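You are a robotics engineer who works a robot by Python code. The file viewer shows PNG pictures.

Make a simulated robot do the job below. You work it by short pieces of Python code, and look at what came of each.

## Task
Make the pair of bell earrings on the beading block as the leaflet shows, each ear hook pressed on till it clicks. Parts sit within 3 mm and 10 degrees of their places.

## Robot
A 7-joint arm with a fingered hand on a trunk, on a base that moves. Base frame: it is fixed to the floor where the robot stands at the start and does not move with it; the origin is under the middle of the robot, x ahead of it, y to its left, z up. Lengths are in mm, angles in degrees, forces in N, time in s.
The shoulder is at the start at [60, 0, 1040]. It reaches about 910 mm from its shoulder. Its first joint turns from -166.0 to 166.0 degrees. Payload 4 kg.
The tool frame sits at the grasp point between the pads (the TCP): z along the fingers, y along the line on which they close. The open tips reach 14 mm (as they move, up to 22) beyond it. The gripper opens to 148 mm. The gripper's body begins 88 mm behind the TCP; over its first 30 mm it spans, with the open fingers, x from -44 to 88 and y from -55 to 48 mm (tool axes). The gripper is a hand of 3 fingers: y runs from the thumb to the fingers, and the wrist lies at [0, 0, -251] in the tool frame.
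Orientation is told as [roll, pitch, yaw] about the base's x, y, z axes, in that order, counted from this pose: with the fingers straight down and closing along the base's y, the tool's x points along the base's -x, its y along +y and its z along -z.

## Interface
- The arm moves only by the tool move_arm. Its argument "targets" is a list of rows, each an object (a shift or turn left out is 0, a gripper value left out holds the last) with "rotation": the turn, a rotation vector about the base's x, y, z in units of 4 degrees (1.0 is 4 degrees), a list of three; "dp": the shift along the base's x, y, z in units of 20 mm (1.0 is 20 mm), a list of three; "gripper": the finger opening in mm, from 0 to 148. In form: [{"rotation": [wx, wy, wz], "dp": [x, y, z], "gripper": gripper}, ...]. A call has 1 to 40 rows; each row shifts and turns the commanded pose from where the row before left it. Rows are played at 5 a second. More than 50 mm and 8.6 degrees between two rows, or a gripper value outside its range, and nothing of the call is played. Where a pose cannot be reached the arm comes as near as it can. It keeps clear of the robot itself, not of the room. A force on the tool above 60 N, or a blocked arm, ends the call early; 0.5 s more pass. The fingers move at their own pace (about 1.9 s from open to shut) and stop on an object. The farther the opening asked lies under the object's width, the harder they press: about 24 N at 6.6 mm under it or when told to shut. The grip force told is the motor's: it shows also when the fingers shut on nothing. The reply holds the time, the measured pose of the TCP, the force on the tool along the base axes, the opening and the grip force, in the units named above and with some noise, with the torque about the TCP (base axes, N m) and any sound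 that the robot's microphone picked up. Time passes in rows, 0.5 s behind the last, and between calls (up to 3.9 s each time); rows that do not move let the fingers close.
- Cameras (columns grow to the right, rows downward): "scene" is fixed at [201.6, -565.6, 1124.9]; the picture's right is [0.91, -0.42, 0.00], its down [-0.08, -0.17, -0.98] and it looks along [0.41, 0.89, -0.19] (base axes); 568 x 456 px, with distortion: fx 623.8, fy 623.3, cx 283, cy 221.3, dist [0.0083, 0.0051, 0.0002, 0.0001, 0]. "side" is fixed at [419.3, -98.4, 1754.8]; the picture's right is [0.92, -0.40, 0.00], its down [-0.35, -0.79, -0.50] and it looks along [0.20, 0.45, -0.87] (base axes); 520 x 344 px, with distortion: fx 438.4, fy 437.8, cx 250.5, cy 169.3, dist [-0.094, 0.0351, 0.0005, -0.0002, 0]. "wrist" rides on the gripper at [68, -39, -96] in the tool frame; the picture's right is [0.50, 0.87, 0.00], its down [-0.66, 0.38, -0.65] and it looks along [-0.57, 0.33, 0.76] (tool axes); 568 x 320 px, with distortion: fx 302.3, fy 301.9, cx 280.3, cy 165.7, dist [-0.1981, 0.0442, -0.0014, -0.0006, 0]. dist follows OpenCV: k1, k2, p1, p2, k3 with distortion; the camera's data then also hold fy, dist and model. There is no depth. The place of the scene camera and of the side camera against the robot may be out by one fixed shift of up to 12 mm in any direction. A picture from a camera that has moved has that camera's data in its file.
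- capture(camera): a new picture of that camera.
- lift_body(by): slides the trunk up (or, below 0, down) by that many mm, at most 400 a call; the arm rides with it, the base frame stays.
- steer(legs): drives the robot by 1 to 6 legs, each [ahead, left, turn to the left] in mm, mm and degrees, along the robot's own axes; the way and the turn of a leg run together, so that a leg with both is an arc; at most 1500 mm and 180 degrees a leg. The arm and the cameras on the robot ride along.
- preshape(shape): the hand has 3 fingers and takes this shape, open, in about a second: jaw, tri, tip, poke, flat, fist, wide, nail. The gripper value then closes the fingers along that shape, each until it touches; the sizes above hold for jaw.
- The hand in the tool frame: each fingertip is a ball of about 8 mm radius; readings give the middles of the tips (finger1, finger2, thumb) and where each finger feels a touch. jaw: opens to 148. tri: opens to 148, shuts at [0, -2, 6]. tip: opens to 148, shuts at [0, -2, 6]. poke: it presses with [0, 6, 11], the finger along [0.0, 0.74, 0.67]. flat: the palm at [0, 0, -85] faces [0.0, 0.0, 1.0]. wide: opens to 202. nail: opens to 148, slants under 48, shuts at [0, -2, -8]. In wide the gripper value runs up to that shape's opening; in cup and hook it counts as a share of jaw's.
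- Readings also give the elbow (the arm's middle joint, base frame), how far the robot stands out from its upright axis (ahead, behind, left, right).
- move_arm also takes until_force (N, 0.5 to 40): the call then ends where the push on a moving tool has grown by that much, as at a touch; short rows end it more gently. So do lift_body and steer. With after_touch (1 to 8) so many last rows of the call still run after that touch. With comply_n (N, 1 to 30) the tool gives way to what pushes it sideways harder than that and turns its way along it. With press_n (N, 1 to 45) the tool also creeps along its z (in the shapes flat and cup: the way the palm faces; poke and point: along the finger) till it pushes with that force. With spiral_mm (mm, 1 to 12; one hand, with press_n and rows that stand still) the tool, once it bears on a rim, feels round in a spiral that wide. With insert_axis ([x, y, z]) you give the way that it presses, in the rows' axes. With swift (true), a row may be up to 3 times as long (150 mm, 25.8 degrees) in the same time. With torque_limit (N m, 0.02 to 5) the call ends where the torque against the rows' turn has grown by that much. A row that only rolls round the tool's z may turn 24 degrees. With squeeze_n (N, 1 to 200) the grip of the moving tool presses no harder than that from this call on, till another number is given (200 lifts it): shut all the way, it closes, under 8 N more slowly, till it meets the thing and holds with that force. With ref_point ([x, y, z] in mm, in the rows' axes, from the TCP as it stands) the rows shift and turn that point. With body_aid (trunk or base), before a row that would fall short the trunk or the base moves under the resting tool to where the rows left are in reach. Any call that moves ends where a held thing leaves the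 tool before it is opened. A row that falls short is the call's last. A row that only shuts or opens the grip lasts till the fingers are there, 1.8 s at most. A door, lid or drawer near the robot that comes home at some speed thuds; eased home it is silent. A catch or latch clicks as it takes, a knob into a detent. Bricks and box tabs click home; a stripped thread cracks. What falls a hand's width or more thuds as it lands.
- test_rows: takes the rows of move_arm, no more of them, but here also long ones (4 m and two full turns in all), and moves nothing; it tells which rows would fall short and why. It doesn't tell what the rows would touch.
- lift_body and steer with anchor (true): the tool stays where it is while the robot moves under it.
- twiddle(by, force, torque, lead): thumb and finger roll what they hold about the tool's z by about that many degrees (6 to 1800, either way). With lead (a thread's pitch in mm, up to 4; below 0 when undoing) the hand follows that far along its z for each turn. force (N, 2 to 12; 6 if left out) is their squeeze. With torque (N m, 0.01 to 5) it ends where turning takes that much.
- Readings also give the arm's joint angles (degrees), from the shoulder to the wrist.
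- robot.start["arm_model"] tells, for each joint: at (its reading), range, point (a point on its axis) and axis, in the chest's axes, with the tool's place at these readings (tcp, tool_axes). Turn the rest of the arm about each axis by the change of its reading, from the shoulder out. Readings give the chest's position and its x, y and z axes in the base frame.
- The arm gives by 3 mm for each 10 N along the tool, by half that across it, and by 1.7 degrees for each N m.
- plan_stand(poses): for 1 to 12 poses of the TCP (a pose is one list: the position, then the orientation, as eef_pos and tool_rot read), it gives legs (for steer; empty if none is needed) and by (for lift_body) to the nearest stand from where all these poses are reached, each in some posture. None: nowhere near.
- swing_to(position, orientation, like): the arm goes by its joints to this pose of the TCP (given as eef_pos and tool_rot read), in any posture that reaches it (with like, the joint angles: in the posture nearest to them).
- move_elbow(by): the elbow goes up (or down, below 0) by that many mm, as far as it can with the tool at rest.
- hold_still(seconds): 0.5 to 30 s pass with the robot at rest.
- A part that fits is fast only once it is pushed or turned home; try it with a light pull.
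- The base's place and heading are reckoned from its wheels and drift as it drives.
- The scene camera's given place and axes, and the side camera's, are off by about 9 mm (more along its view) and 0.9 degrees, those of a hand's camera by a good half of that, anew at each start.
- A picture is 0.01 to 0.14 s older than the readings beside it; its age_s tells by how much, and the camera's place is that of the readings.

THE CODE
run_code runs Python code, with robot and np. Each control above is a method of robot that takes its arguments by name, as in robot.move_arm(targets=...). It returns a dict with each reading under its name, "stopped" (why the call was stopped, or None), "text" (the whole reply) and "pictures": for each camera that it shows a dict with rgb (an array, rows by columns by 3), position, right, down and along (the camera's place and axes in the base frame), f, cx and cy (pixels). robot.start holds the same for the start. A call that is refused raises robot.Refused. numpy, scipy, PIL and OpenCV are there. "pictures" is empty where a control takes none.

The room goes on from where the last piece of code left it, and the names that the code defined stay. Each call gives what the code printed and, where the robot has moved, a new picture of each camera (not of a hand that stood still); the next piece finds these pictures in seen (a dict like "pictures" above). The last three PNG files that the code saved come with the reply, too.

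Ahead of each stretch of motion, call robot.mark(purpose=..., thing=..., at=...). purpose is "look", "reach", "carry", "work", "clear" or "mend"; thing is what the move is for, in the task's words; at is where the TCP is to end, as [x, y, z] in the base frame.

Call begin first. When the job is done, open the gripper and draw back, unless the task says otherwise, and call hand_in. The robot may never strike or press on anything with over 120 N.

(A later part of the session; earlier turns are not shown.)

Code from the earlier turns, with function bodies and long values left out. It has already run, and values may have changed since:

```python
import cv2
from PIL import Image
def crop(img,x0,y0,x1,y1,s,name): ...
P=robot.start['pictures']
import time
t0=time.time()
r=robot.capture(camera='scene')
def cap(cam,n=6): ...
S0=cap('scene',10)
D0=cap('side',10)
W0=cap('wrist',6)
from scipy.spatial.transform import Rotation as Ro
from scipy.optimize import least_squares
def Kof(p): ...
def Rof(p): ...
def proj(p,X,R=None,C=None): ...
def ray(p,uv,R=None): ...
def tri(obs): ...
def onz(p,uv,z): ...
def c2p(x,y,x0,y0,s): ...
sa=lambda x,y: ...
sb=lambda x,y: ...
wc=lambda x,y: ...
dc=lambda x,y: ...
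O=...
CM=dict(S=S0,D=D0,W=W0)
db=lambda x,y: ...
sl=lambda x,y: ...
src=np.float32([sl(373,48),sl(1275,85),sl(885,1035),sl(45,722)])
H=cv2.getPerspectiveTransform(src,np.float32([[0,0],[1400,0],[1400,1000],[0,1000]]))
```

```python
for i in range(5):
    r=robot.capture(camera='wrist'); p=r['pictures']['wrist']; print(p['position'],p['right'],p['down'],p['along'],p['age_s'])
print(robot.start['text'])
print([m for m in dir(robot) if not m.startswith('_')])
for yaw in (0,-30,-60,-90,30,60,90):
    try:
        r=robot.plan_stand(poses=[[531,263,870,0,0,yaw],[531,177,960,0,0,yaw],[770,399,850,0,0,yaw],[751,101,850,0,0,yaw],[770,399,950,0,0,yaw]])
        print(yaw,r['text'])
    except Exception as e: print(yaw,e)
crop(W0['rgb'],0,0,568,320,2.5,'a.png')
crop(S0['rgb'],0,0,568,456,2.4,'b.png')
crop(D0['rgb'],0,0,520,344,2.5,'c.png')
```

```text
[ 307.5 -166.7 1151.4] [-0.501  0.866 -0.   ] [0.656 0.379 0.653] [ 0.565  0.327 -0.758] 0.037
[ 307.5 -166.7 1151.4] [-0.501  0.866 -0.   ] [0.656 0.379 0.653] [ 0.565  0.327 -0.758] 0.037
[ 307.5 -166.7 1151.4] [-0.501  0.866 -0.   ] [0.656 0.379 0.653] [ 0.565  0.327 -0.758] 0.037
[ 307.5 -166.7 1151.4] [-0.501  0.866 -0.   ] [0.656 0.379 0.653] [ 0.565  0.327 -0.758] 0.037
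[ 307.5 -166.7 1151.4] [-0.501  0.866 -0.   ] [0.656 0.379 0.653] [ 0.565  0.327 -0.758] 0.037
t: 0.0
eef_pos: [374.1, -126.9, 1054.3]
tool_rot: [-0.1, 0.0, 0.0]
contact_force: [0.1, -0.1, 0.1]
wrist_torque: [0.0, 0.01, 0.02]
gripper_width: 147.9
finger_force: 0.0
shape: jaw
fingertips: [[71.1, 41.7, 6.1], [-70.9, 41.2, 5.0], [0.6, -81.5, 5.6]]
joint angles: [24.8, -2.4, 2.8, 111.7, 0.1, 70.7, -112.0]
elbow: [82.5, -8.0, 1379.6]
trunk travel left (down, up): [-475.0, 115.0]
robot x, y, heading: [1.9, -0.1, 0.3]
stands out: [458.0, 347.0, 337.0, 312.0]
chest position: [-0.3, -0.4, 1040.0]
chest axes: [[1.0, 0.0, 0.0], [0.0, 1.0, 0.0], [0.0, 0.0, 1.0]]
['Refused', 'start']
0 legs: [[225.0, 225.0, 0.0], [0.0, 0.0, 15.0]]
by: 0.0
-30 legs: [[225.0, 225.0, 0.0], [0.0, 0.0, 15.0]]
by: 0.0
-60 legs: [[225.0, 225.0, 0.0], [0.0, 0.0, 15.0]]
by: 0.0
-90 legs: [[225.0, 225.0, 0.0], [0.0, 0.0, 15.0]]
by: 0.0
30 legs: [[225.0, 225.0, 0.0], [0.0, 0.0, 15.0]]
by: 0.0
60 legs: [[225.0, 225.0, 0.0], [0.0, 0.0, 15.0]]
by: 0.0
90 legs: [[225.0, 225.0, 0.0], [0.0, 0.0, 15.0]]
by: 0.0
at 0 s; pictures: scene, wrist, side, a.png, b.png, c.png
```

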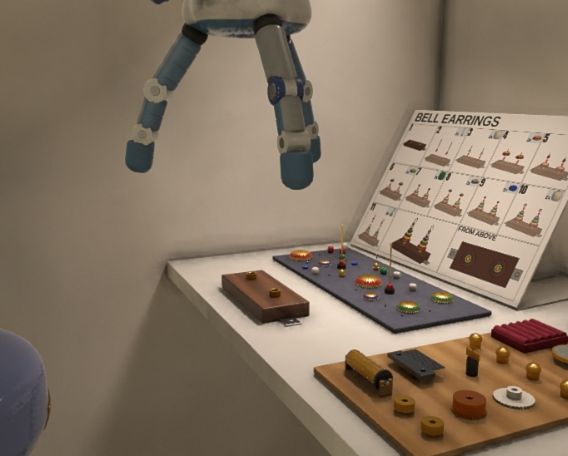

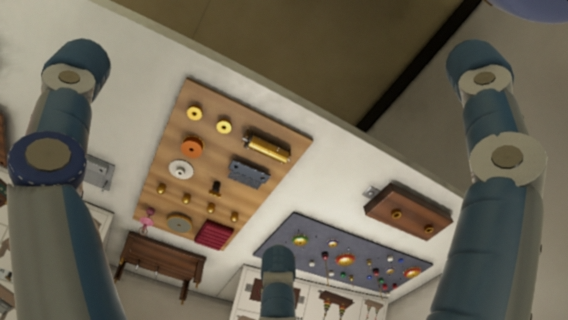

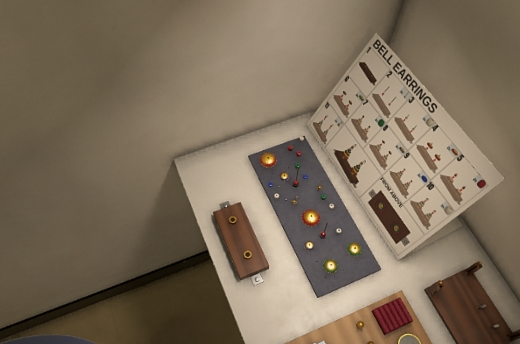

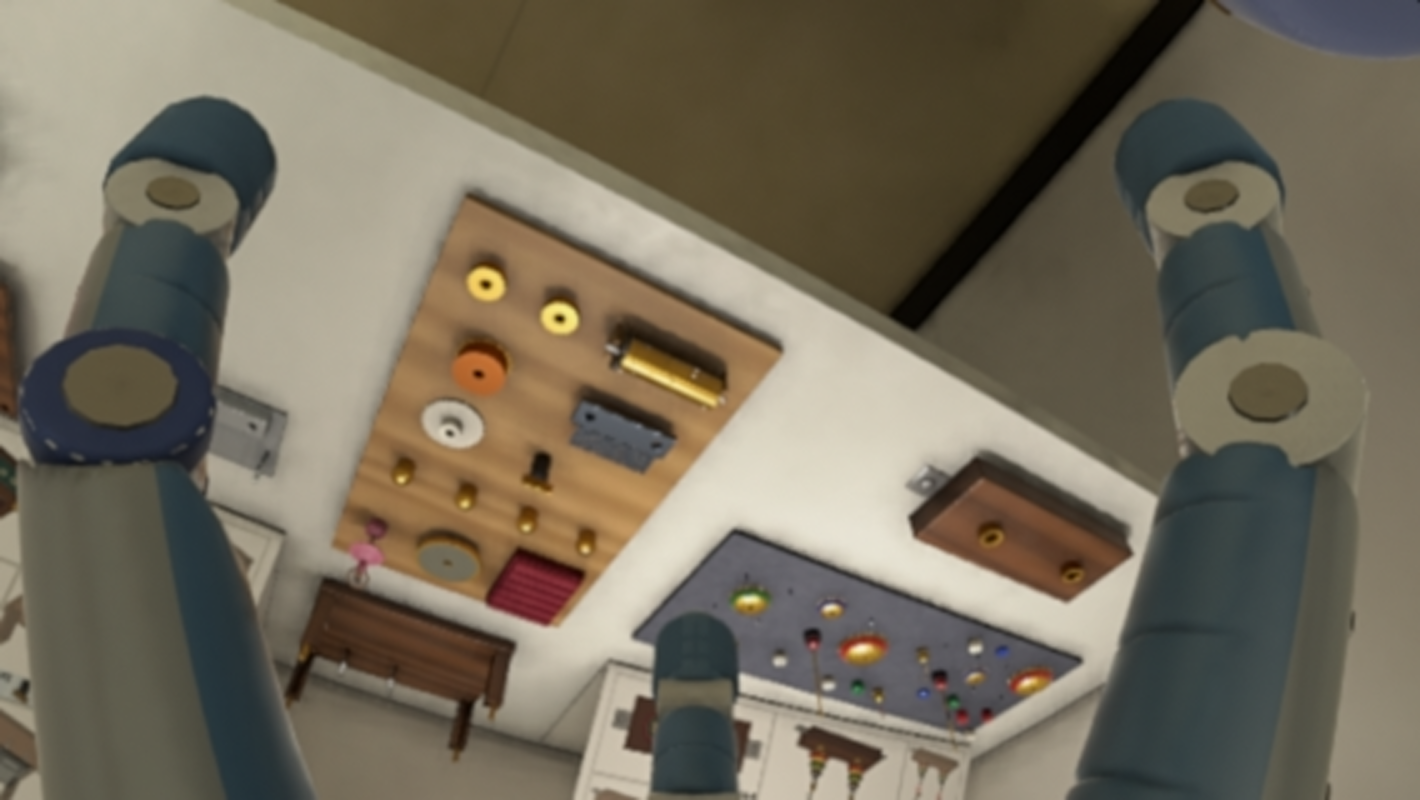

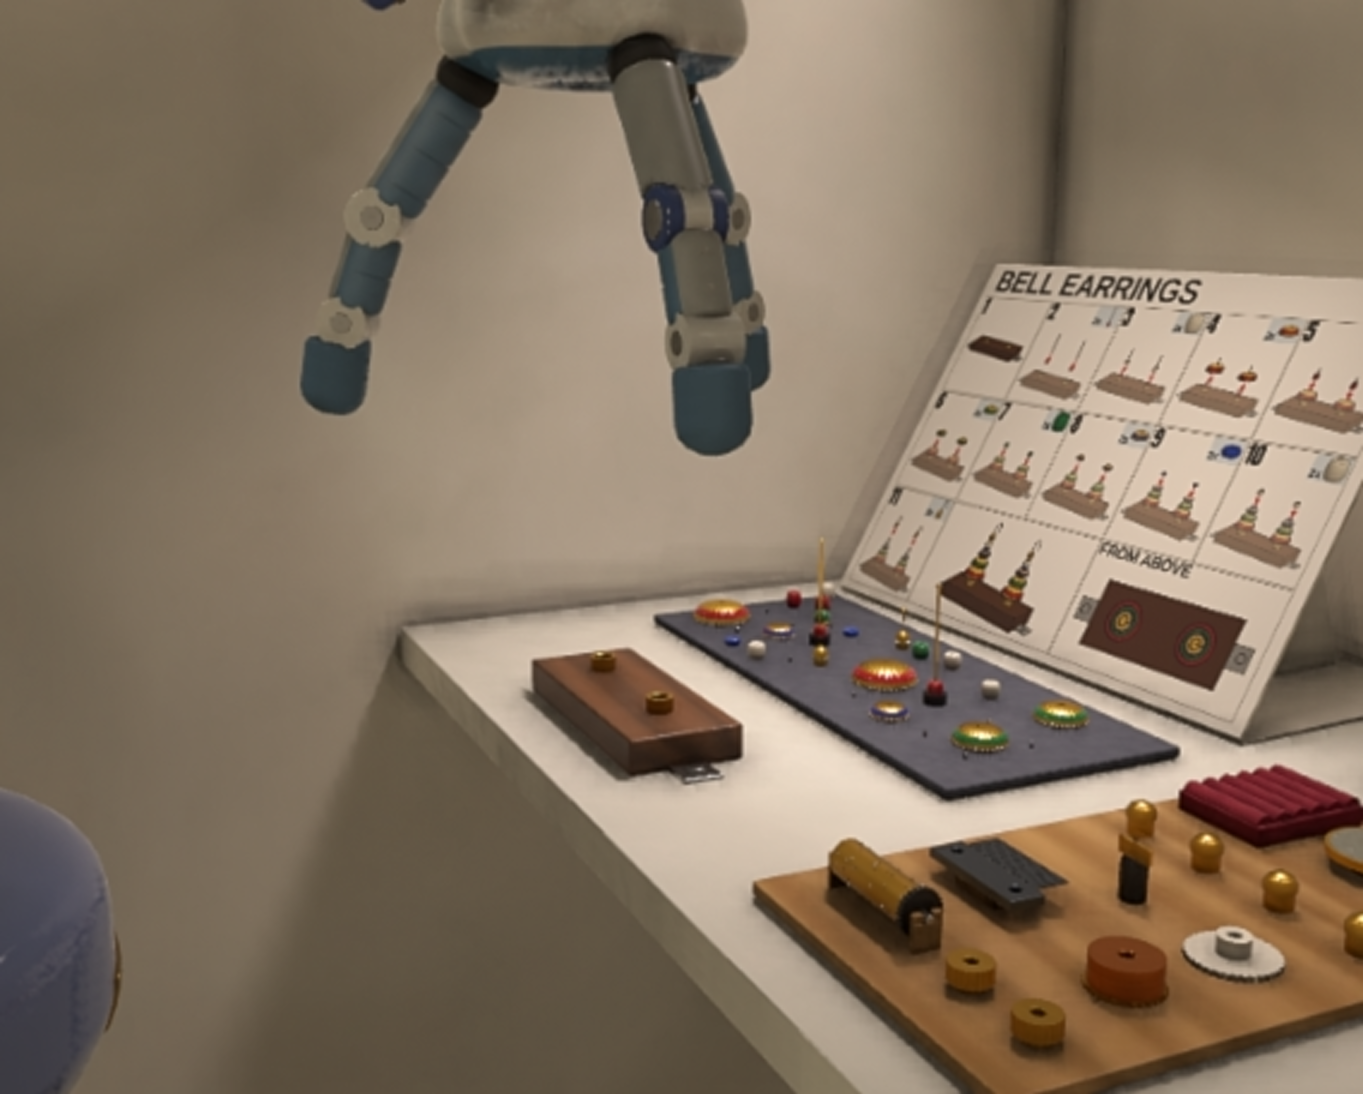

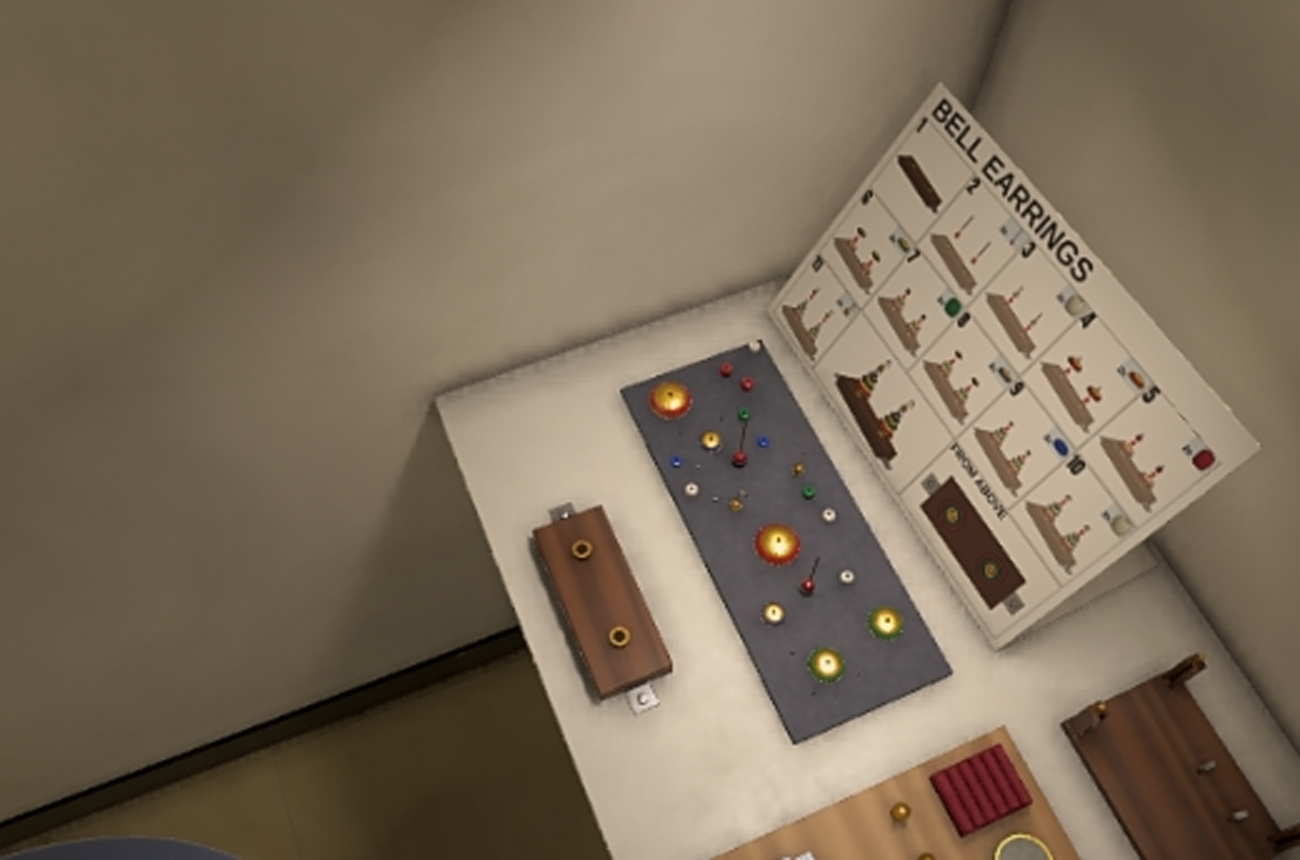

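```python
names=list(O.keys())
def ba0():
    X0=np.array([tri([(CM[c],uv) for c,uv in O[k].items()])[0] for k in names])
    def cams(v):
        out={}
        for i,c in enumerate('SDW'):
            p=dict(CM[c]); R=Ro.from_rotvec(v[6*i:6*i+3]).as_matrix()@Rof(p)
            p['right'],p['down'],p['along']=R; p['position']=p['position']+v[6*i+3:6*i+6]; out[c]=p
        return out
    def f(v):
        C=cams(v); X=v[18:].reshape(-1,3); r=[]
        for k,x in zip(names,X):
            for c,uv in O[k].items(): r+=list((proj(C[c],x)[0]-uv)/0.4)
        for i,(a,b) in enumerate([(.6,8),(.6,8),(.35,3)]):
            r+=list(v[6*i:6*i+3]/np.radians(a))+list(v[6*i+3:6*i+6]/b)
        ix=[names.index(k) for k in ('blkFL','blkBL','blkFR','blkBR')]; r+=list((X[ix,2]-X[ix,2].mean())/.3)
        ix=[names.index(k) for k in ('matFL','matFR','matBR')]; r+=list((X[ix,2]-X[ix,2].mean())/.3)
        return np.array(r)
    s=least_squares(f,np.r_[np.zeros(18),X0.ravel()],loss='soft_l1',x_scale=np.r_[np.tile([.01]*3+[1]*3,3),np.ones(X0.size)])
    return cams(s.x),dict(zip(names,s.x[18:].reshape(-1,3))),s
C1,X1,s=ba0()
print(np.degrees(s.x[:18].reshape(3,6)[:,:3]),s.x[:18].reshape(3,6)[:,3:],np.sqrt(np.mean(s.fun**2)))
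for k in names: print(k,X1[k].round(1))
s24=lambda x,y:c2p(x,y,0,0,2.4); d25=lambda x,y:c2p(x,y,0,0,2.5)
for n,a,b in [('tableFL',s24(402,628),d25(436,399)),('leafTL',s24(995,264),d25(940,83)),('leafBL',s24(840,585),d25(769,312)),('leafBR',s24(1241,735),d25(998,648))]:
    print(n,tri([(C1['S'],a),(C1['D'],b)]))
print(onz(C1['D'],[d25(436,399),d25(612,858),d25(765,278)],835))
print('floor',onz(C1['D'],[d25(0,850),d25(520,650)],0))
for uv in [s24(120,970),s24(100,860),s24(0,790),s24(60,1090)]:
    d=ray(C1['S'],uv)[0]; print([ (C1['S']['position']+d*(y-C1['S']['position'][1])/d[1]).round() for y in (-100,0)])
```

```text
[[ 1.003 -0.307  0.087]
 [-0.424  0.099  0.242]
 [-0.093  0.068  0.057]] [[  1.451   1.786 -20.154]
 [  1.564  -1.45    0.673]
 [ -0.421  -0.045   1.003]] 0.5609952328217925
sockL [544.8 287.4 830.5]
sockR [543.2 196.9 830.8]
blkFL [510.9 327.1 820.6]
blkBL [579.2 327.2 820.6]
blkFR [508.8 158.4 820.6]
blkBR [576.9 157.9 820.6]
matFL [650.4 446.  805.6]
matFR [646.7  56.2 805.5]
matBR [806.8  55.  805.5]
pearl1 [667.3 310.8 813.7]
pearl2 [760.5 171.4 813.8]
pearl3 [775.1 233.9 813.5]
pearl4 [797.2 436.1 813.9]
red1 [757.7 420.5 813.9]
red2 [769.2 395.8 815.1]
green1 [751.2 365.6 813.7]
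green2 [768.8 262.4 814. ]
blue1 [666.8 345.8 810.2]
blue2 [755.1 331.5 810.2]
pinL [724.  322.2 817.4]
pinR [722.  177.1 818.1]
pinLtop [724.4 323.1 883.8]
pinRtop [721.1 176.4 884.4]
hook1 [699.2 278.7 813.8]
hook2 [771.7 289.  814.2]
bigL [691.  412.9 820. ]
bigR [717.5 227.3 820.6]
mid1 [703.4 105.2 818.6]
mid2 [772.4 118.2 818.1]
small1 [708.1 353.3 815.5]
small2 [682.5 167.5 815.9]
tableFL (array([473.969, 515.523, 798.369]), [array([0.6, 0. ]), array([-0.4,  0. ])])
leafTL (array([ 983.06 ,  484.195, 1065.367]), [array([ 0.8, -0.1]), array([-0.7, -0. ])])
leafBL (array([834.336, 474.404, 804.474]), [array([ 1., -0.]), array([-0.8, -0. ])])
leafBR (array([855.565,  56.356, 806.401]), [array([ 0.4, -0. ]), array([-0.2, -0.1])])
[[472.852 491.631 835.   ]
 [463.608  27.106 835.   ]
 [839.384 496.225 835.   ]]
floor [[-375.048  518.973    0.   ]
 [ 491.994  507.166    0.   ]]
[array([ 226., -100.,  873.]), array([231.,   0., 823.])]
[array([ 223., -100.,  911.]), array([227.,   0., 869.])]
[array([ 197., -100.,  938.]), array([196.,   0., 902.])]
[array([ 206., -100.,  837.]), array([207.,   0., 779.])]
at 0 s; pictures: none, as the robot has not moved
```

```python
robot.mark(purpose='reach',thing='head pin',at=[570,3,1054])
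r=robot.steer(legs=[[195,130,0]])
print(r['text'])
W1=cap('wrist',5); S1=cap('scene',6); D1=cap('side',6)
print(W1['position'],W1['right'],W1['down'],W1['along']); print(S1['position'],D1['position'])
crop(W1['rgb'],0,0,568,320,2.5,'a.png')
```

```text
t: 1.9
eef_pos: [573.3, 7.3, 1055.0]
tool_rot: [0.0, 0.0, 0.2]
contact_force: [-0.5, 0.1, -1.2]
wrist_torque: [0.03, 0.04, -0.02]
gripper_width: 147.9
finger_force: 0.0
shape: jaw
fingertips: [[71.1, 41.7, 6.1], [-70.9, 41.2, 5.0], [0.6, -81.5, 5.6]]
joint angles: [24.8, -2.4, 2.9, 111.7, 0.1, 70.7, -112.0]
elbow: [274.7, 124.3, 1376.5]
trunk travel left (down, up): [-475.0, 115.0]
robot x, y, heading: [196.9, 134.0, 0.2]
stands out: [458.0, 339.0, 336.0, 320.0]
chest position: [198.5, 132.7, 1040.5]
chest axes: [[1.0, 0.0027, 0.0], [-0.0027, 1.0, 0.0003], [0.0, -0.0003, 1.0]]
[ 506.6  -32.5 1153.1] [-0.502  0.865  0.   ] [0.655 0.381 0.653] [ 0.564  0.328 -0.757]
[ 201.6 -565.6 1124.9] [ 419.3  -98.4 1754.8]
at 2 s; pictures: scene, wrist, side, a.png
```

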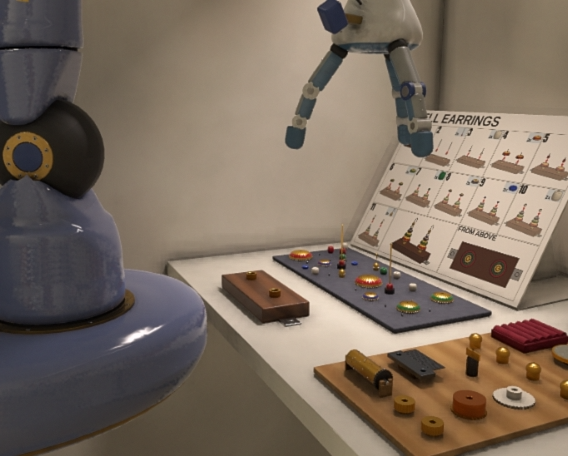

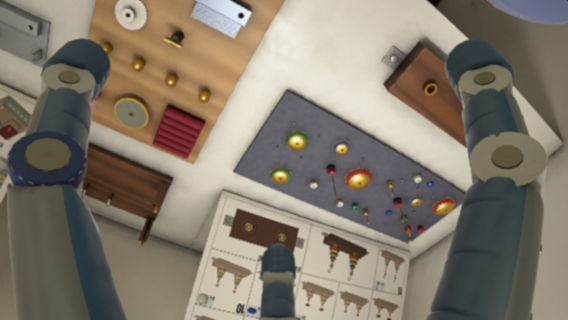

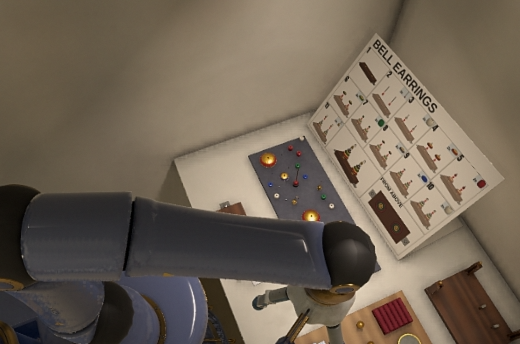

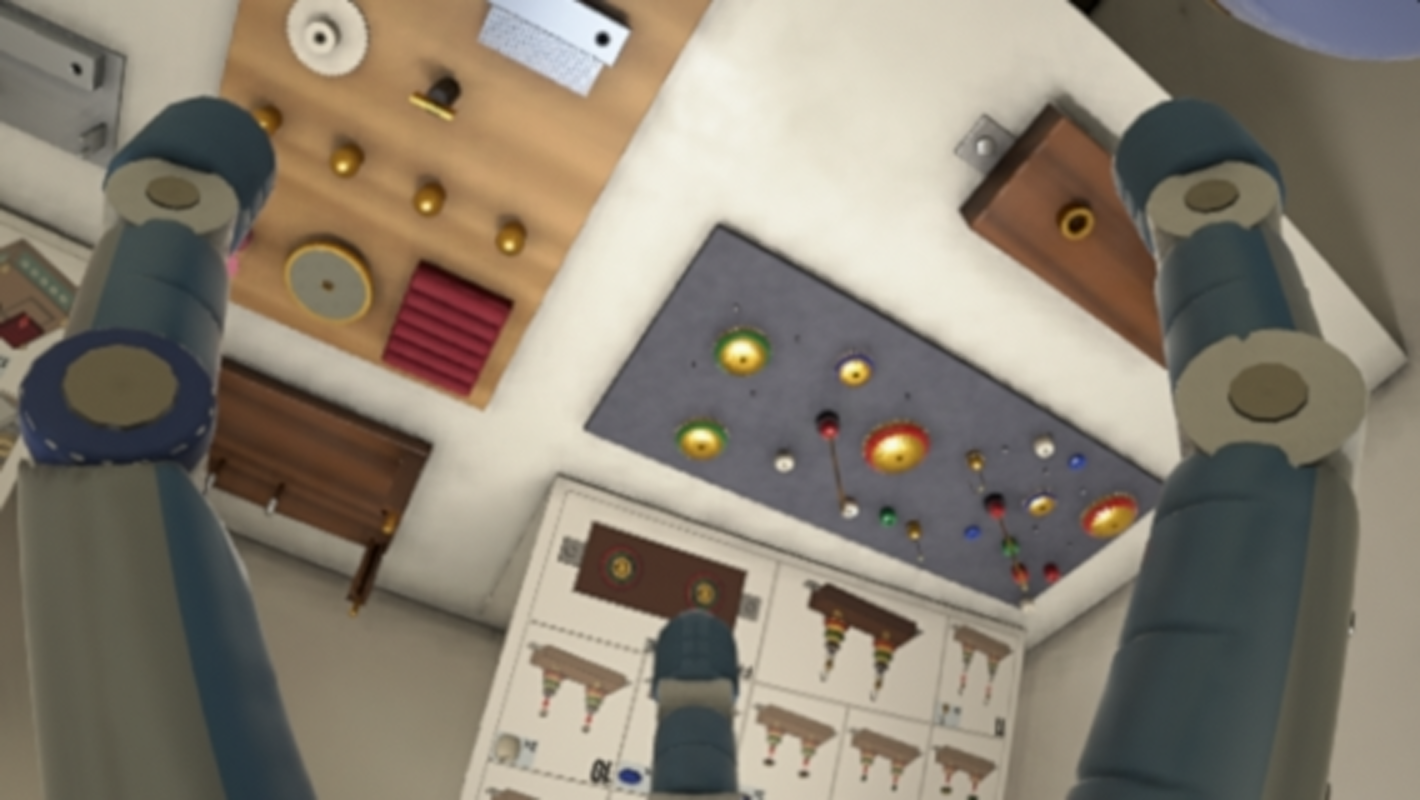

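```python
st=dict(pos=np.array([573.8,7.0,1055.0]),yaw=0.2,grip=148.)
LOG=[]
def path_rows(way,vmax=40.,rmax=8.,ease=True):
    """way: list of (pos,yaw,grip); smooth rows through the way-points"""
    P=[np.r_[st['pos'],st['yaw'],st['grip']]]
    for p,y,g in way:
        P.append(np.r_[P[-1][:3] if p is None else p, P[-1][3] if y is None else y, P[-1][4] if g is None else g])
    P=np.array(P,float)
    seg=np.maximum(np.linalg.norm(np.diff(P[:,:3],axis=0),axis=1)/vmax,np.abs(np.diff(P[:,3]))/rmax); seg=np.maximum(seg,1e-3)
    s=np.r_[0,np.cumsum(seg)]; L=s[-1]
    n=max(1,int(np.ceil(L+(1.0 if ease and L>1 else 0))))
    w=np.ones(n)
    if ease and n>=3: w[0]=w[-1]=0.5
    t=np.r_[0,np.cumsum(w)]/w.sum()*L
    Q=np.array([np.interp(t,s,P[:,i]) for i in range(5)]).T
    rows=[dict(dp=list((b[:3]-a[:3])/20),rotation=[0,0,(b[3]-a[3])/4],gripper=float(b[4])) for a,b in zip(Q[:-1],Q[1:])]
    return rows,Q[-1]
def brief(r):
    print({k:r.get(k) for k in ('t','stopped','eef_pos','tool_rot','contact_force','gripper_width','finger_force')})
    for l in r['text'].split('\n'):
        if not any(l.startswith(k) for k in ('t:','eef_pos','tool_rot','contact_force','wrist_torque','gripper_width','finger_force','shape','elbow','trunk travel','robot x','stands out','chest axes')): print('  ',l)
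def go(way,vmax=40.,rmax=8.,hold=0,quiet=False,**kw):
    rows,q=path_rows(way,vmax,rmax)
    rows+= [dict(dp=[0,0,0],gripper=float(q[4]))]*hold
    r=robot.move_arm(targets=rows,**kw)
    st['pos']=q[:3].copy(); st['yaw']=q[3]; st['grip']=q[4]; st['r']=r
    LOG.append((q.copy(),{k:v for k,v in r.items() if k!='pictures'}))
    if not quiet: print('cmd',q.round(2)); brief(r)
    return r
for tgt in ([797,436,812],[543,197,840],[545,287,910],[772,118,812]):
    d=np.array(tgt)-st['pos']
    print(tgt,robot.test_rows(targets=[dict(dp=list(d/20))])['text'])
robot.mark(purpose='reach',thing='right head pin',at=[660,130,975])
r=robot.preshape(shape='tip'); brief(r)
r=go([([660,130,975],0,40)])
W2=cap('wrist',5); S2=cap('scene',5)
crop(W2['rgb'],0,0,568,320,2.5,'a.png'); crop(S2['rgb'],260,60,460,300,5,'b.png')
```

```text
[797, 436, 812] every row is in reach
fingertips at the last pose, as now bent (base frame): [[726.0, 477.0, 806.0], [868.0, 478.0, 806.0], [797.0, 355.0, 806.0]]
[543, 197, 840] every row is in reach
fingertips at the last pose, as now bent (base frame): [[472.0, 238.0, 834.0], [614.0, 239.0, 834.0], [543.0, 116.0, 834.0]]
[545, 287, 910] every row is in reach
fingertips at the last pose, as now bent (base frame): [[474.0, 328.0, 904.0], [616.0, 329.0, 904.0], [545.0, 206.0, 904.0]]
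[772, 118, 812] every row is in reach
fingertips at the last pose, as now bent (base frame): [[701.0, 159.0, 806.0], [843.0, 160.0, 806.0], [772.0, 37.0, 806.0]]
{'t': 2.9, 'stopped': None, 'eef_pos': [573.1, 7.5, 1055.0], 'tool_rot': [0.0, 0.0, 0.2], 'contact_force': [-0.3, 0.0, 0.3], 'gripper_width': 147.9, 'finger_force': 0.1}
   fingertips: [[71.1, 41.7, 6.1], [-70.9, 41.2, 5.0], [0.6, -81.5, 5.6]]
   joint angles: [24.8, -2.4, 2.8, 111.7, 0.1, 70.7, -112.0]
   chest position: [198.3, 132.8, 1040.5]
cmd [660. 130. 975.   0.  40.]
{'t': 4.5, 'stopped': None, 'eef_pos': [661.3, 132.1, 974.4], 'tool_rot': [-0.1, 0.1, 0.2], 'contact_force': [-0.4, 0.1, -0.5], 'gripper_width': 68.0, 'finger_force': 0.1}
   fingertips: [[32.2, 18.5, 6.1], [-31.8, 18.4, 6.1], [0.3, -48.4, 6.0]]
   joint angles: [11.5, 12.5, 12.7, 108.9, -3.3, 59.0, -87.4]
   joints allow a turn about the tool's z of: [270.0, -90.0]
   chest position: [198.3, 132.8, 1040.5]
at 5 s; pictures: scene, wrist, side, a.png, b.png
```

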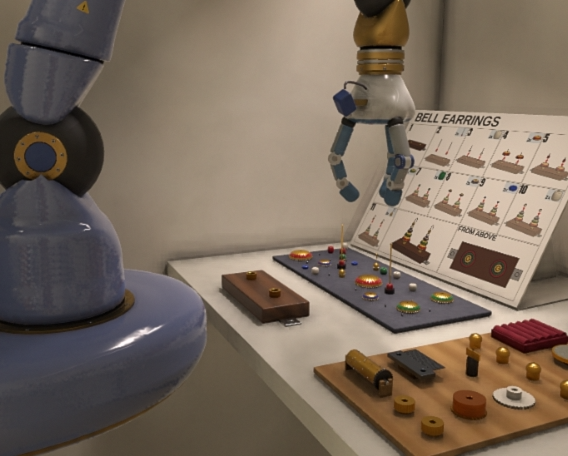

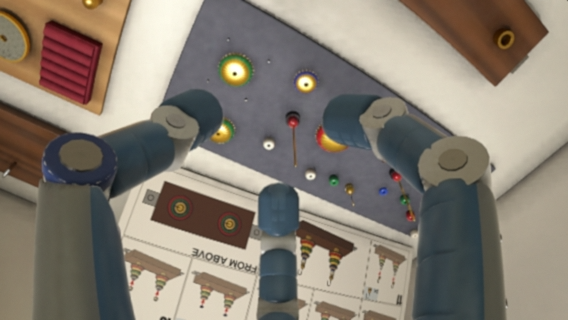

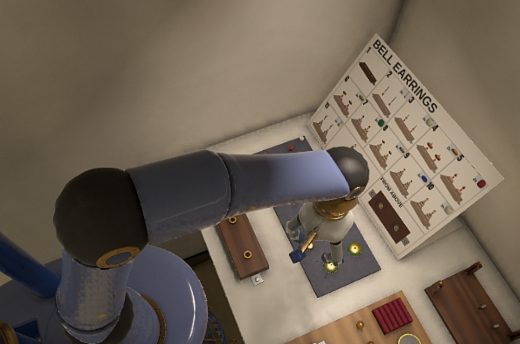

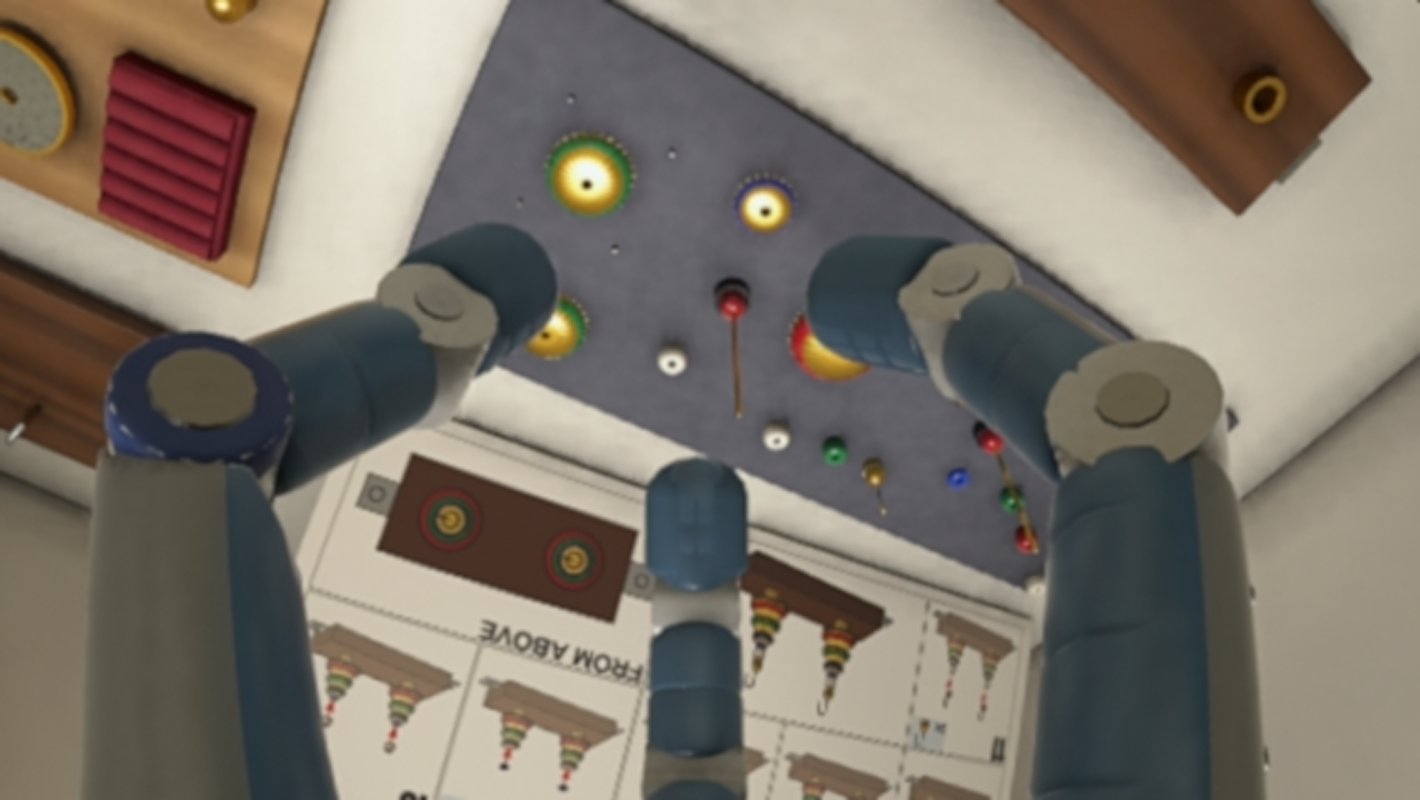

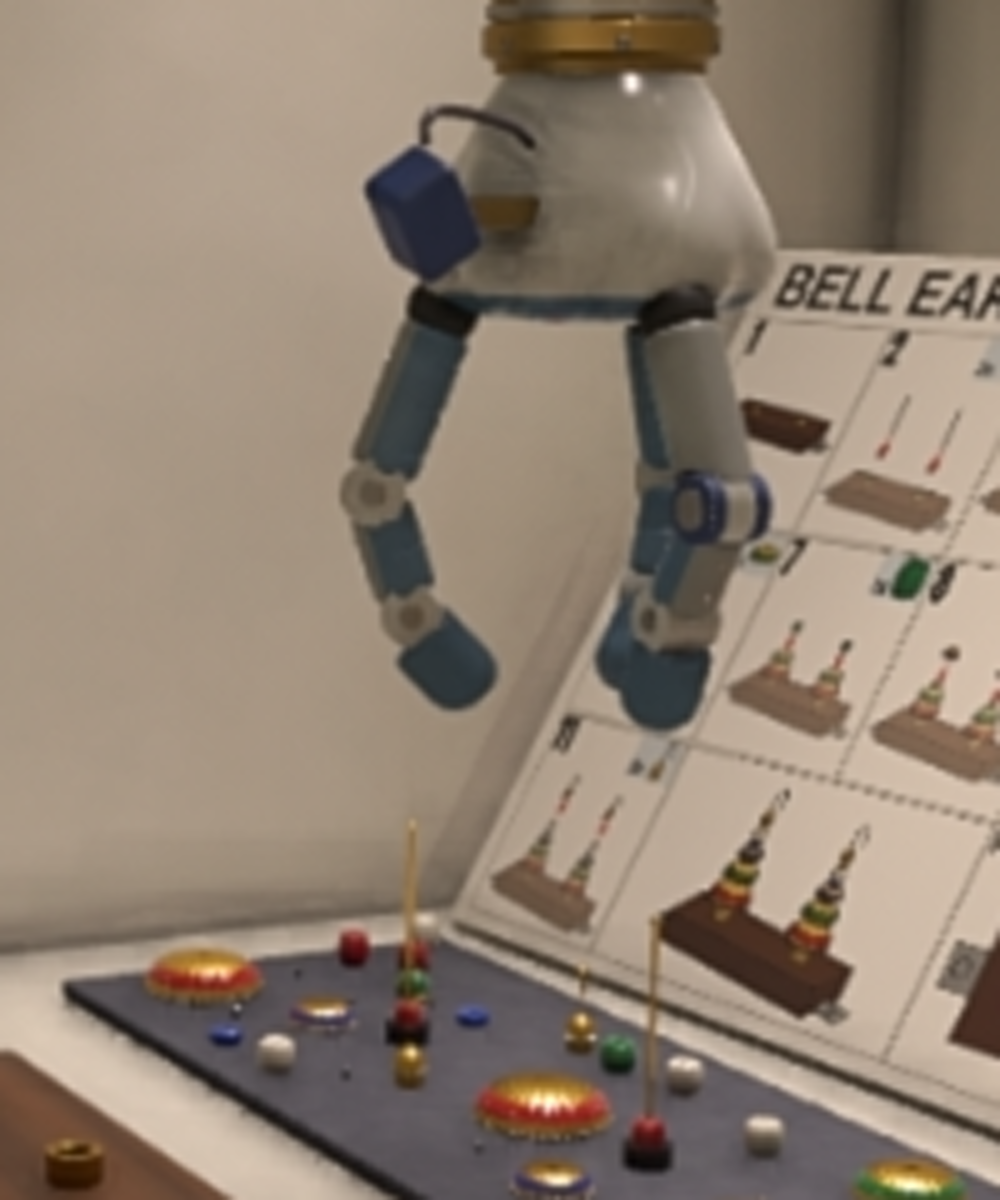

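```python
print(W2['position'],W2['right'],W2['down'],W2['along'])
crop(W2['rgb'],200,30,430,245,5,'a.png')
crop(W1['rgb'],225,80,475,250,5,'b.png')
c=crop(W2['rgb'],130,165,420,320,5,'c.png'); Image.fromarray(c[::-1,::-1]).save('c.png')
```

```text
[ 593.    91.2 1071.9] [-0.502  0.865  0.001] [0.654 0.38  0.654] [ 0.565  0.329 -0.756]
at 5 s; pictures: a.png, b.png, c.png
```

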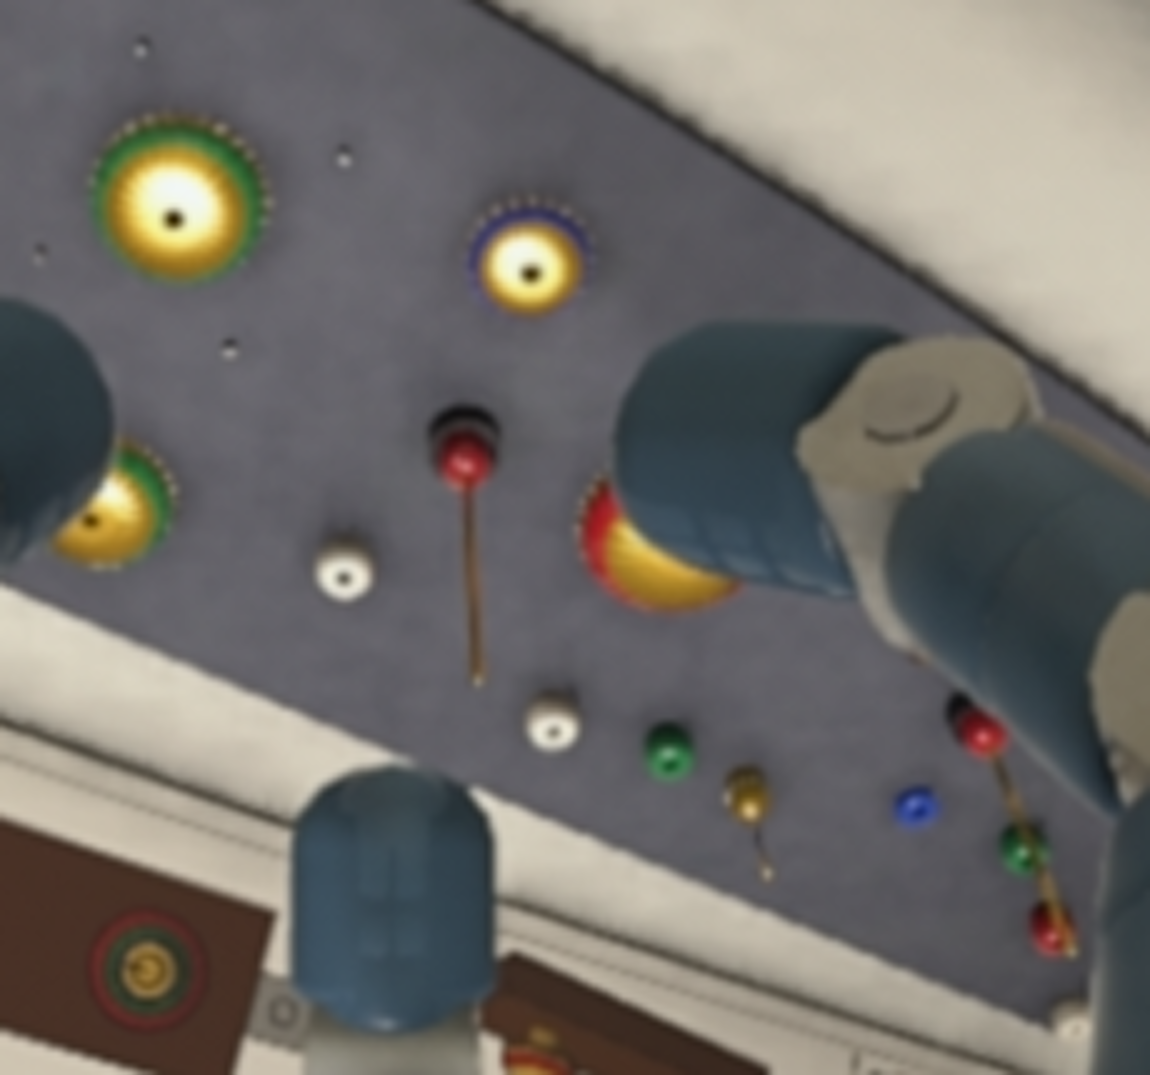

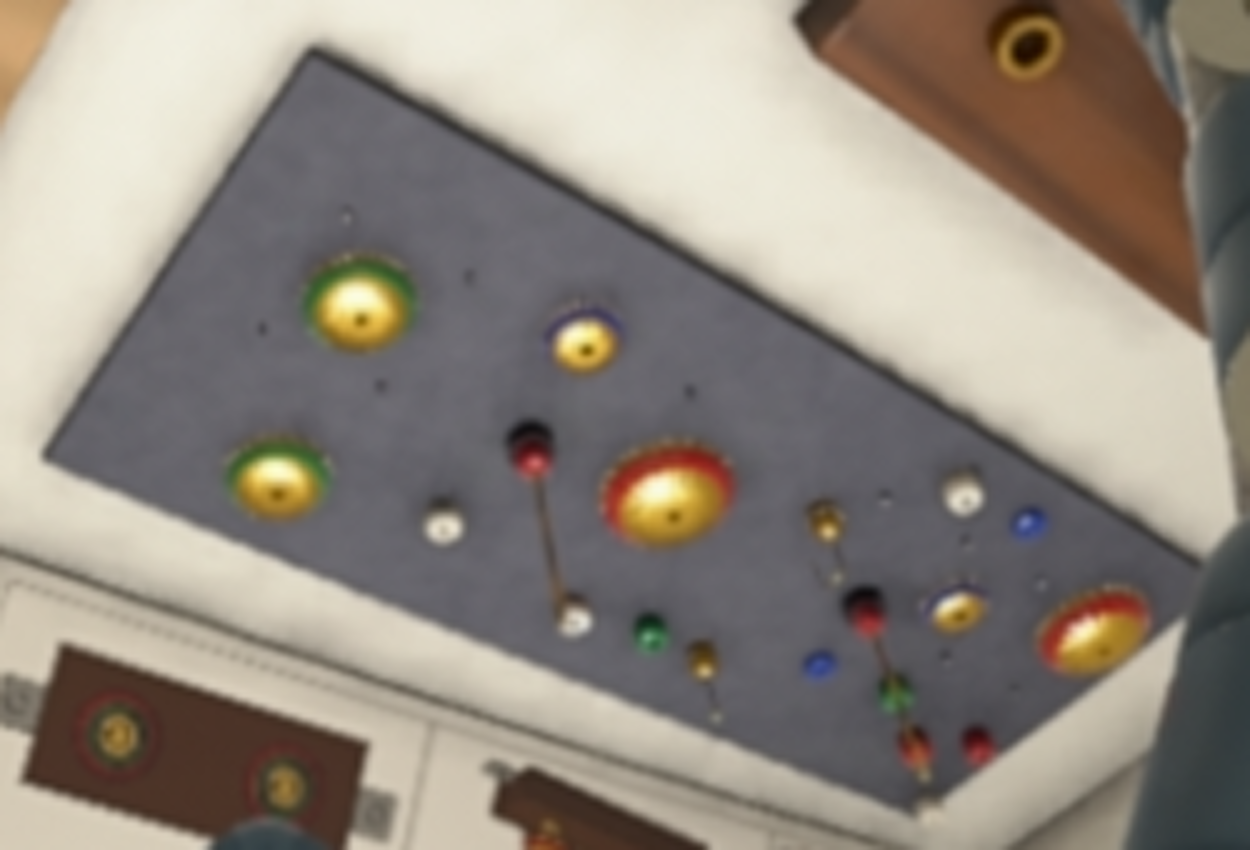

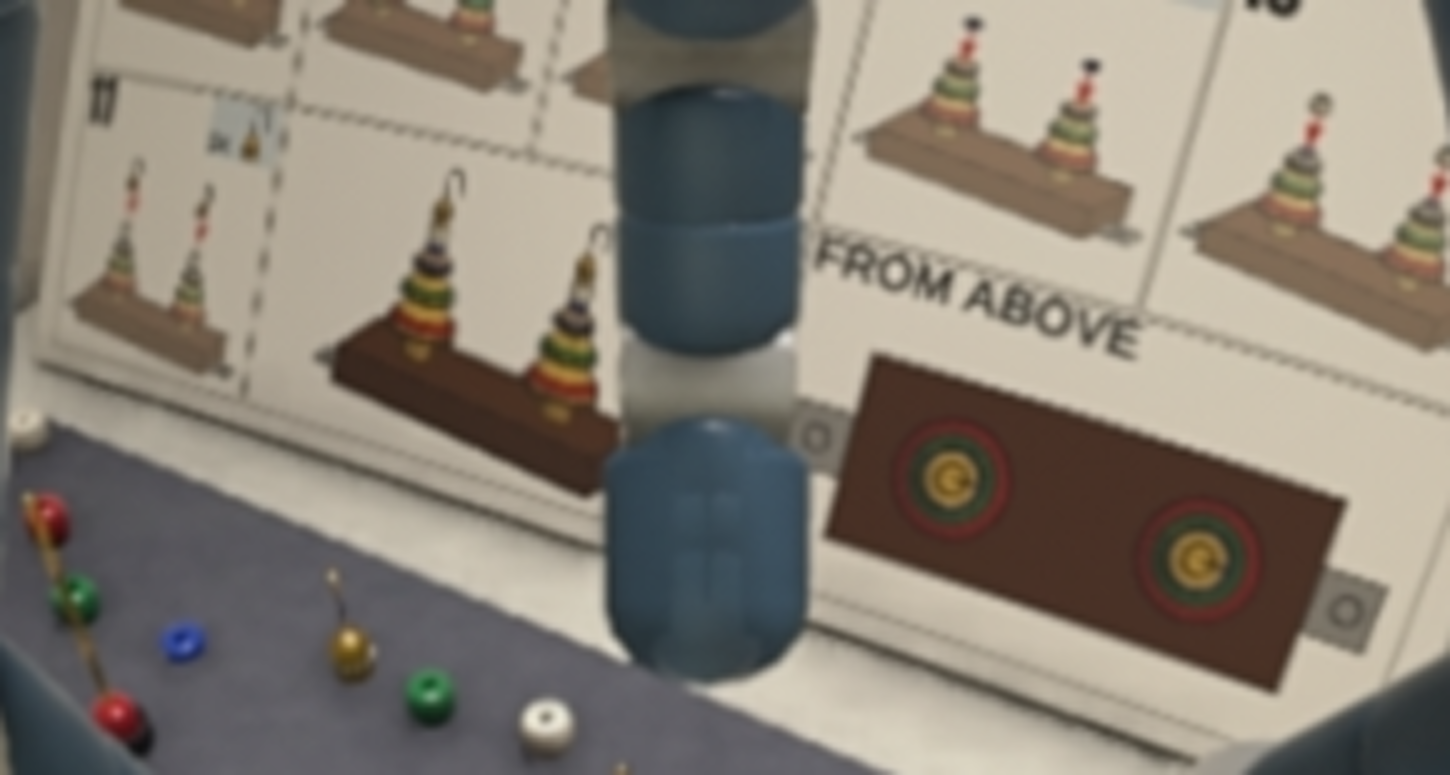

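```python
w2=lambda x,y:c2p(x,y,200,30,5); w1=lambda x,y:c2p(x,y,225,80,5)
V={'S':S0,'D':D0,'W0':W0,'W1':W1,'W2':W2}
OB={}  # (feature,view)->(uv,sigma)
for k,o in O.items():
    for c,uv in o.items(): OB[(k,{'W':'W0'}.get(c,c))]=(uv,0.5)
# domes: the feature is the hole in the top
for k,uv in dict(mid1=w2(174,218),mid2=w2(91,521),small2=w2(531,273),pearl2_h=w2(344,578),pearl3_h=w2(553,732),green2_h=w2(671,759),pinRtop=w2(478,682),pinLtop=w2(1073,951),
   sockL=d25(1264,99),blkBL=d25(1238,216),blkFL=d25(1372,80)).items(): OB[(k,'W2')]=(uv,0.3)
for k,uv in dict(pinR=w2(465,459),pinL=w2(982,733),pearl2=w2(344,569),pearl3=w2(552,722),green2=w2(669,751),hook2=w2(747,795),blue2=w2(916,807),green1=w2(1024,848),red2=w2(1052,928)).items(): OB[(k,'W2')]=(uv,0.5)
for k,uv in dict(mid1=w1(361,319),mid2=w1(277,492),small2=w1(587,350),bigR=w1(674,515),bigL=w1(1104,650),small1=w1(961,618),pearl2_h=w1(443,528),pearl1_h=w1(965,501),pearl3_h=w1(575,624),sockR=w1(1030,47),
   matFR=w1(312,50),matBR=w1(44,457),blkBR=w1(811,52),blkFR=d25(1058,116),pinLtop=w1(927,778)).items(): OB[(k,'W1')]=(uv,0.35)
for k,uv in dict(pinR=w1(532,457),pinL=w1(869,618),pearl2=w1(443,522),pearl3=w1(574,616),pearl1=w1(963,492),green2=w1(650,634),hook2=w1(703,661),hook1=w1(826,522),blue2=w1(820,664),blue1=w1(1028,522),green1=w1(897,695),red2=w1(915,747),red1=w1(978,746)).items(): OB[(k,'W1')]=(uv,0.5)
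for k,uv in dict(pearl1_h=dc(490,423),pearl2_h=dc(864,632),pearl3_h=dc(820,483)).items(): OB[(k,'D')]=(uv,0.4)
def withpose(p,R,C):
    q={k:p[k] for k in ('f','fy','cx','cy','dist')}; q['right'],q['down'],q['along']=R; q['position']=C; q['rgb']=p['rgb']; return q
HE=np.zeros(6)
def wcam(p,he=None,dv=np.zeros(6)):
    he=HE if he is None else he
    R0=Rof(p); R=Ro.from_rotvec(he[:3]).as_matrix()@R0; C=p['position']+R0.T@he[3:]
    Rv=Ro.from_rotvec(dv[:3]).as_matrix()
    return withpose(p,R@Rv.T,C+dv[3:])
XP=dict(X1)
def ba(verbose=True,extra=None):
    global HE,CAL,XP,BAS
    vs=list(V.keys()); fs=sorted({k for k,_ in OB})
    for k in fs:
        if k not in XP: XP[k]=XP[k[:-2]]+[0,0,5] if k.endswith('_h') and k[:-2] in XP else tri([(V[v],OB[(kk,v)][0]) for kk,v in OB if kk==k])[0]
    nv=len(vs); byv={v:([fs.index(k) for k,vv in OB if vv==v],np.array([OB[(k,vv)][0] for k,vv in OB if vv==v]),np.array([OB[(k,vv)][1] for k,vv in OB if vv==v])) for v in vs}
    def cams(x):
        out={}
        for i,v in enumerate(vs):
            d=x[6+6*i:12+6*i]
            out[v]=wcam(V[v],x[:6] if v[0]=='W' else np.zeros(6),d)
        return out
    def f(x):
        C=cams(x); X=x[6+6*nv:].reshape(-1,3); r=[]
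        for v in vs:
            ix,uv,sg=byv[v]
            if len(ix): r.append(((proj(C[v],X[ix])-uv)/sg[:,None]).ravel())
        r+= [x[:3]/np.radians(.5),x[3:6]/4]
        for i,v in enumerate(vs):
            d=x[6+6*i:12+6*i]
            a,b=(.8,12) if v[0]!='W' else ((.25,4) if v=='W0' else (.07,.4))
            r+=[d[:3]/np.radians(a),d[3:]/b]
        G=dict(zip(fs,X))
        for grp in (('blkFL','blkBL','blkFR','blkBR'),('matFL','matFR','matBR'),('sockL','sockR'),('pearl1','pearl2','pearl3','pearl4'),('pearl1_h','pearl2_h','pearl3_h'),('red1','red2'),('green1','green2'),('blue1','blue2'),('mid1','mid2'),('bigL','bigR'),('small1','small2'),('pinL','pinR'),('pinLtop','pinRtop'),('hook1','hook2')):
            z=np.array([G[k][2] for k in grp]); r.append((z-z.mean())/.2)
        for k in fs:
            if k.endswith('_h') and k[:-2] in G: r.append((G[k][:2]-G[k[:-2]][:2])/.2)
        if extra: r.append(extra(G,C,x))
        return np.concatenate(r)
    x0=np.r_[HE,np.zeros(6*nv),np.array([XP[k] for k in fs]).ravel()]
    s=least_squares(f,x0,loss='soft_l1',f_scale=1.5,x_scale=np.r_[np.tile([.003]*3+[1]*3,nv+1),np.ones(3*len(fs))],max_nfev=60)
    HE=s.x[:6].copy(); CAL=cams(s.x); XP.update(dict(zip(fs,s.x[6+6*nv:].reshape(-1,3)))); BAS=s
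    sd=np.sqrt(np.diag(np.linalg.pinv(s.jac.T@s.jac)))
    if verbose:
        print('rms',np.sqrt(np.mean(s.fun**2)),'HE',np.degrees(HE[:3]),HE[3:],'sd',np.degrees(sd[:3]),sd[3:6])
        for i,v in enumerate(vs): d=s.x[6+6*i:12+6*i]; print(v,np.degrees(d[:3]),d[3:])
        for i,k in enumerate(fs): print(k,XP[k].round(1),sd[6+6*nv+3*i:9+6*nv+3*i].round(1))
        for (k,v),(uv,sg) in OB.items():
            e=proj(CAL[v],XP[k])[0]-uv
            if np.abs(e).max()>1.0: print('  res',k,v,e.round(1))
ba()
```

```text
rms 0.4583674736509376 HE [-0.054  0.197  0.224] [ 0.549 -0.526 -1.684] sd [0.21  0.213 0.258] [3.709 3.769 3.948]
S [-0.906  0.198  0.044] [  7.124   0.251 -20.14 ]
D [ 0.269 -0.085  0.587] [7.727 2.085 5.696]
W0 [ 0.082 -0.008  0.209] [3.534 1.557 1.94 ]
W1 [-0.018  0.032 -0.01 ] [-0.139  0.024  0.039]
W2 [ 0.006 -0.033 -0.004] [ 0.091 -0.042 -0.048]
bigL [693.  417.4 821.1] [4.5 4.9 4.4]
bigR [720.9 232.4 821.1] [4.3 4.3 4.4]
blkBL [581.9 331.2 820.9] [4.2 4.3 4.3]
blkBR [580.3 161.2 820.9] [4.1 4.  4.3]
blkFL [512.7 331.7 820.9] [4.2 4.4 4.3]
blkFR [512.6 160.9 820.9] [4.1 4.  4.3]
blue1 [669.1 350.  811. ] [4.4 4.6 4.5]
blue2 [758.2 336.7 811. ] [4.5 4.6 4.5]
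green1 [753.3 370.4 814.8] [4.6 4.7 4.5]
green2 [772.1 267.4 814.9] [4.5 4.4 4.5]
green2_h [772.1 267.4 817.5] [4.5 4.4 4.5]
hook1 [702.1 283.1 814.9] [4.3 4.4 4.5]
hook2 [774.4 293.3 815. ] [4.5 4.5 4.5]
matBR [810.8  59.  806.1] [4.5 4.1 4.4]
matFL [652.2 450.9 806.1] [4.6 5.1 4.4]
matFR [650.7  59.7 806.1] [4.1 4.  4.4]
mid1 [708.  109.9 818.7] [4.1 4.  4.3]
mid2 [776.8 123.  818.7] [4.3 4.1 4.3]
pearl1 [669.7 314.6 814.8] [4.3 4.4 4.4]
pearl1_h [669.7 314.6 818.1] [4.3 4.4 4.4]
pearl2 [764.  175.4 814.8] [4.3 4.1 4.4]
pearl2_h [764.  175.4 818.1] [4.3 4.1 4.4]
pearl3 [778.4 238.3 814.8] [4.4 4.3 4.4]
pearl3_h [778.4 238.3 818.1] [4.4 4.3 4.4]
pearl4 [799.4 441.4 814.8] [4.9 5.1 4.4]
pinL [726.7 326.7 818.5] [4.4 4.5 4.4]
pinLtop [726.5 327.8 884.8] [4.4 4.4 4.3]
pinR [725.7 181.7 818.5] [4.2 4.1 4.4]
pinRtop [726.2 182.5 884.9] [4.2 4.  4.3]
red1 [759.4 424.7 815.5] [4.7 5.  4.5]
red2 [771.9 401.3 815.6] [4.7 4.9 4.5]
small1 [710.7 358.4 816.5] [4.5 4.6 4.4]
small2 [685.9 171.7 816.5] [4.1 4.  4.4]
sockL [547.  291.5 831. ] [4.1 4.2 4.3]
sockR [546.3 201.2 831. ] [4.1 4.1 4.3]
  res blkFR S [ 1. -0.]
at 5 s; pictures: none, as the robot has not moved
```

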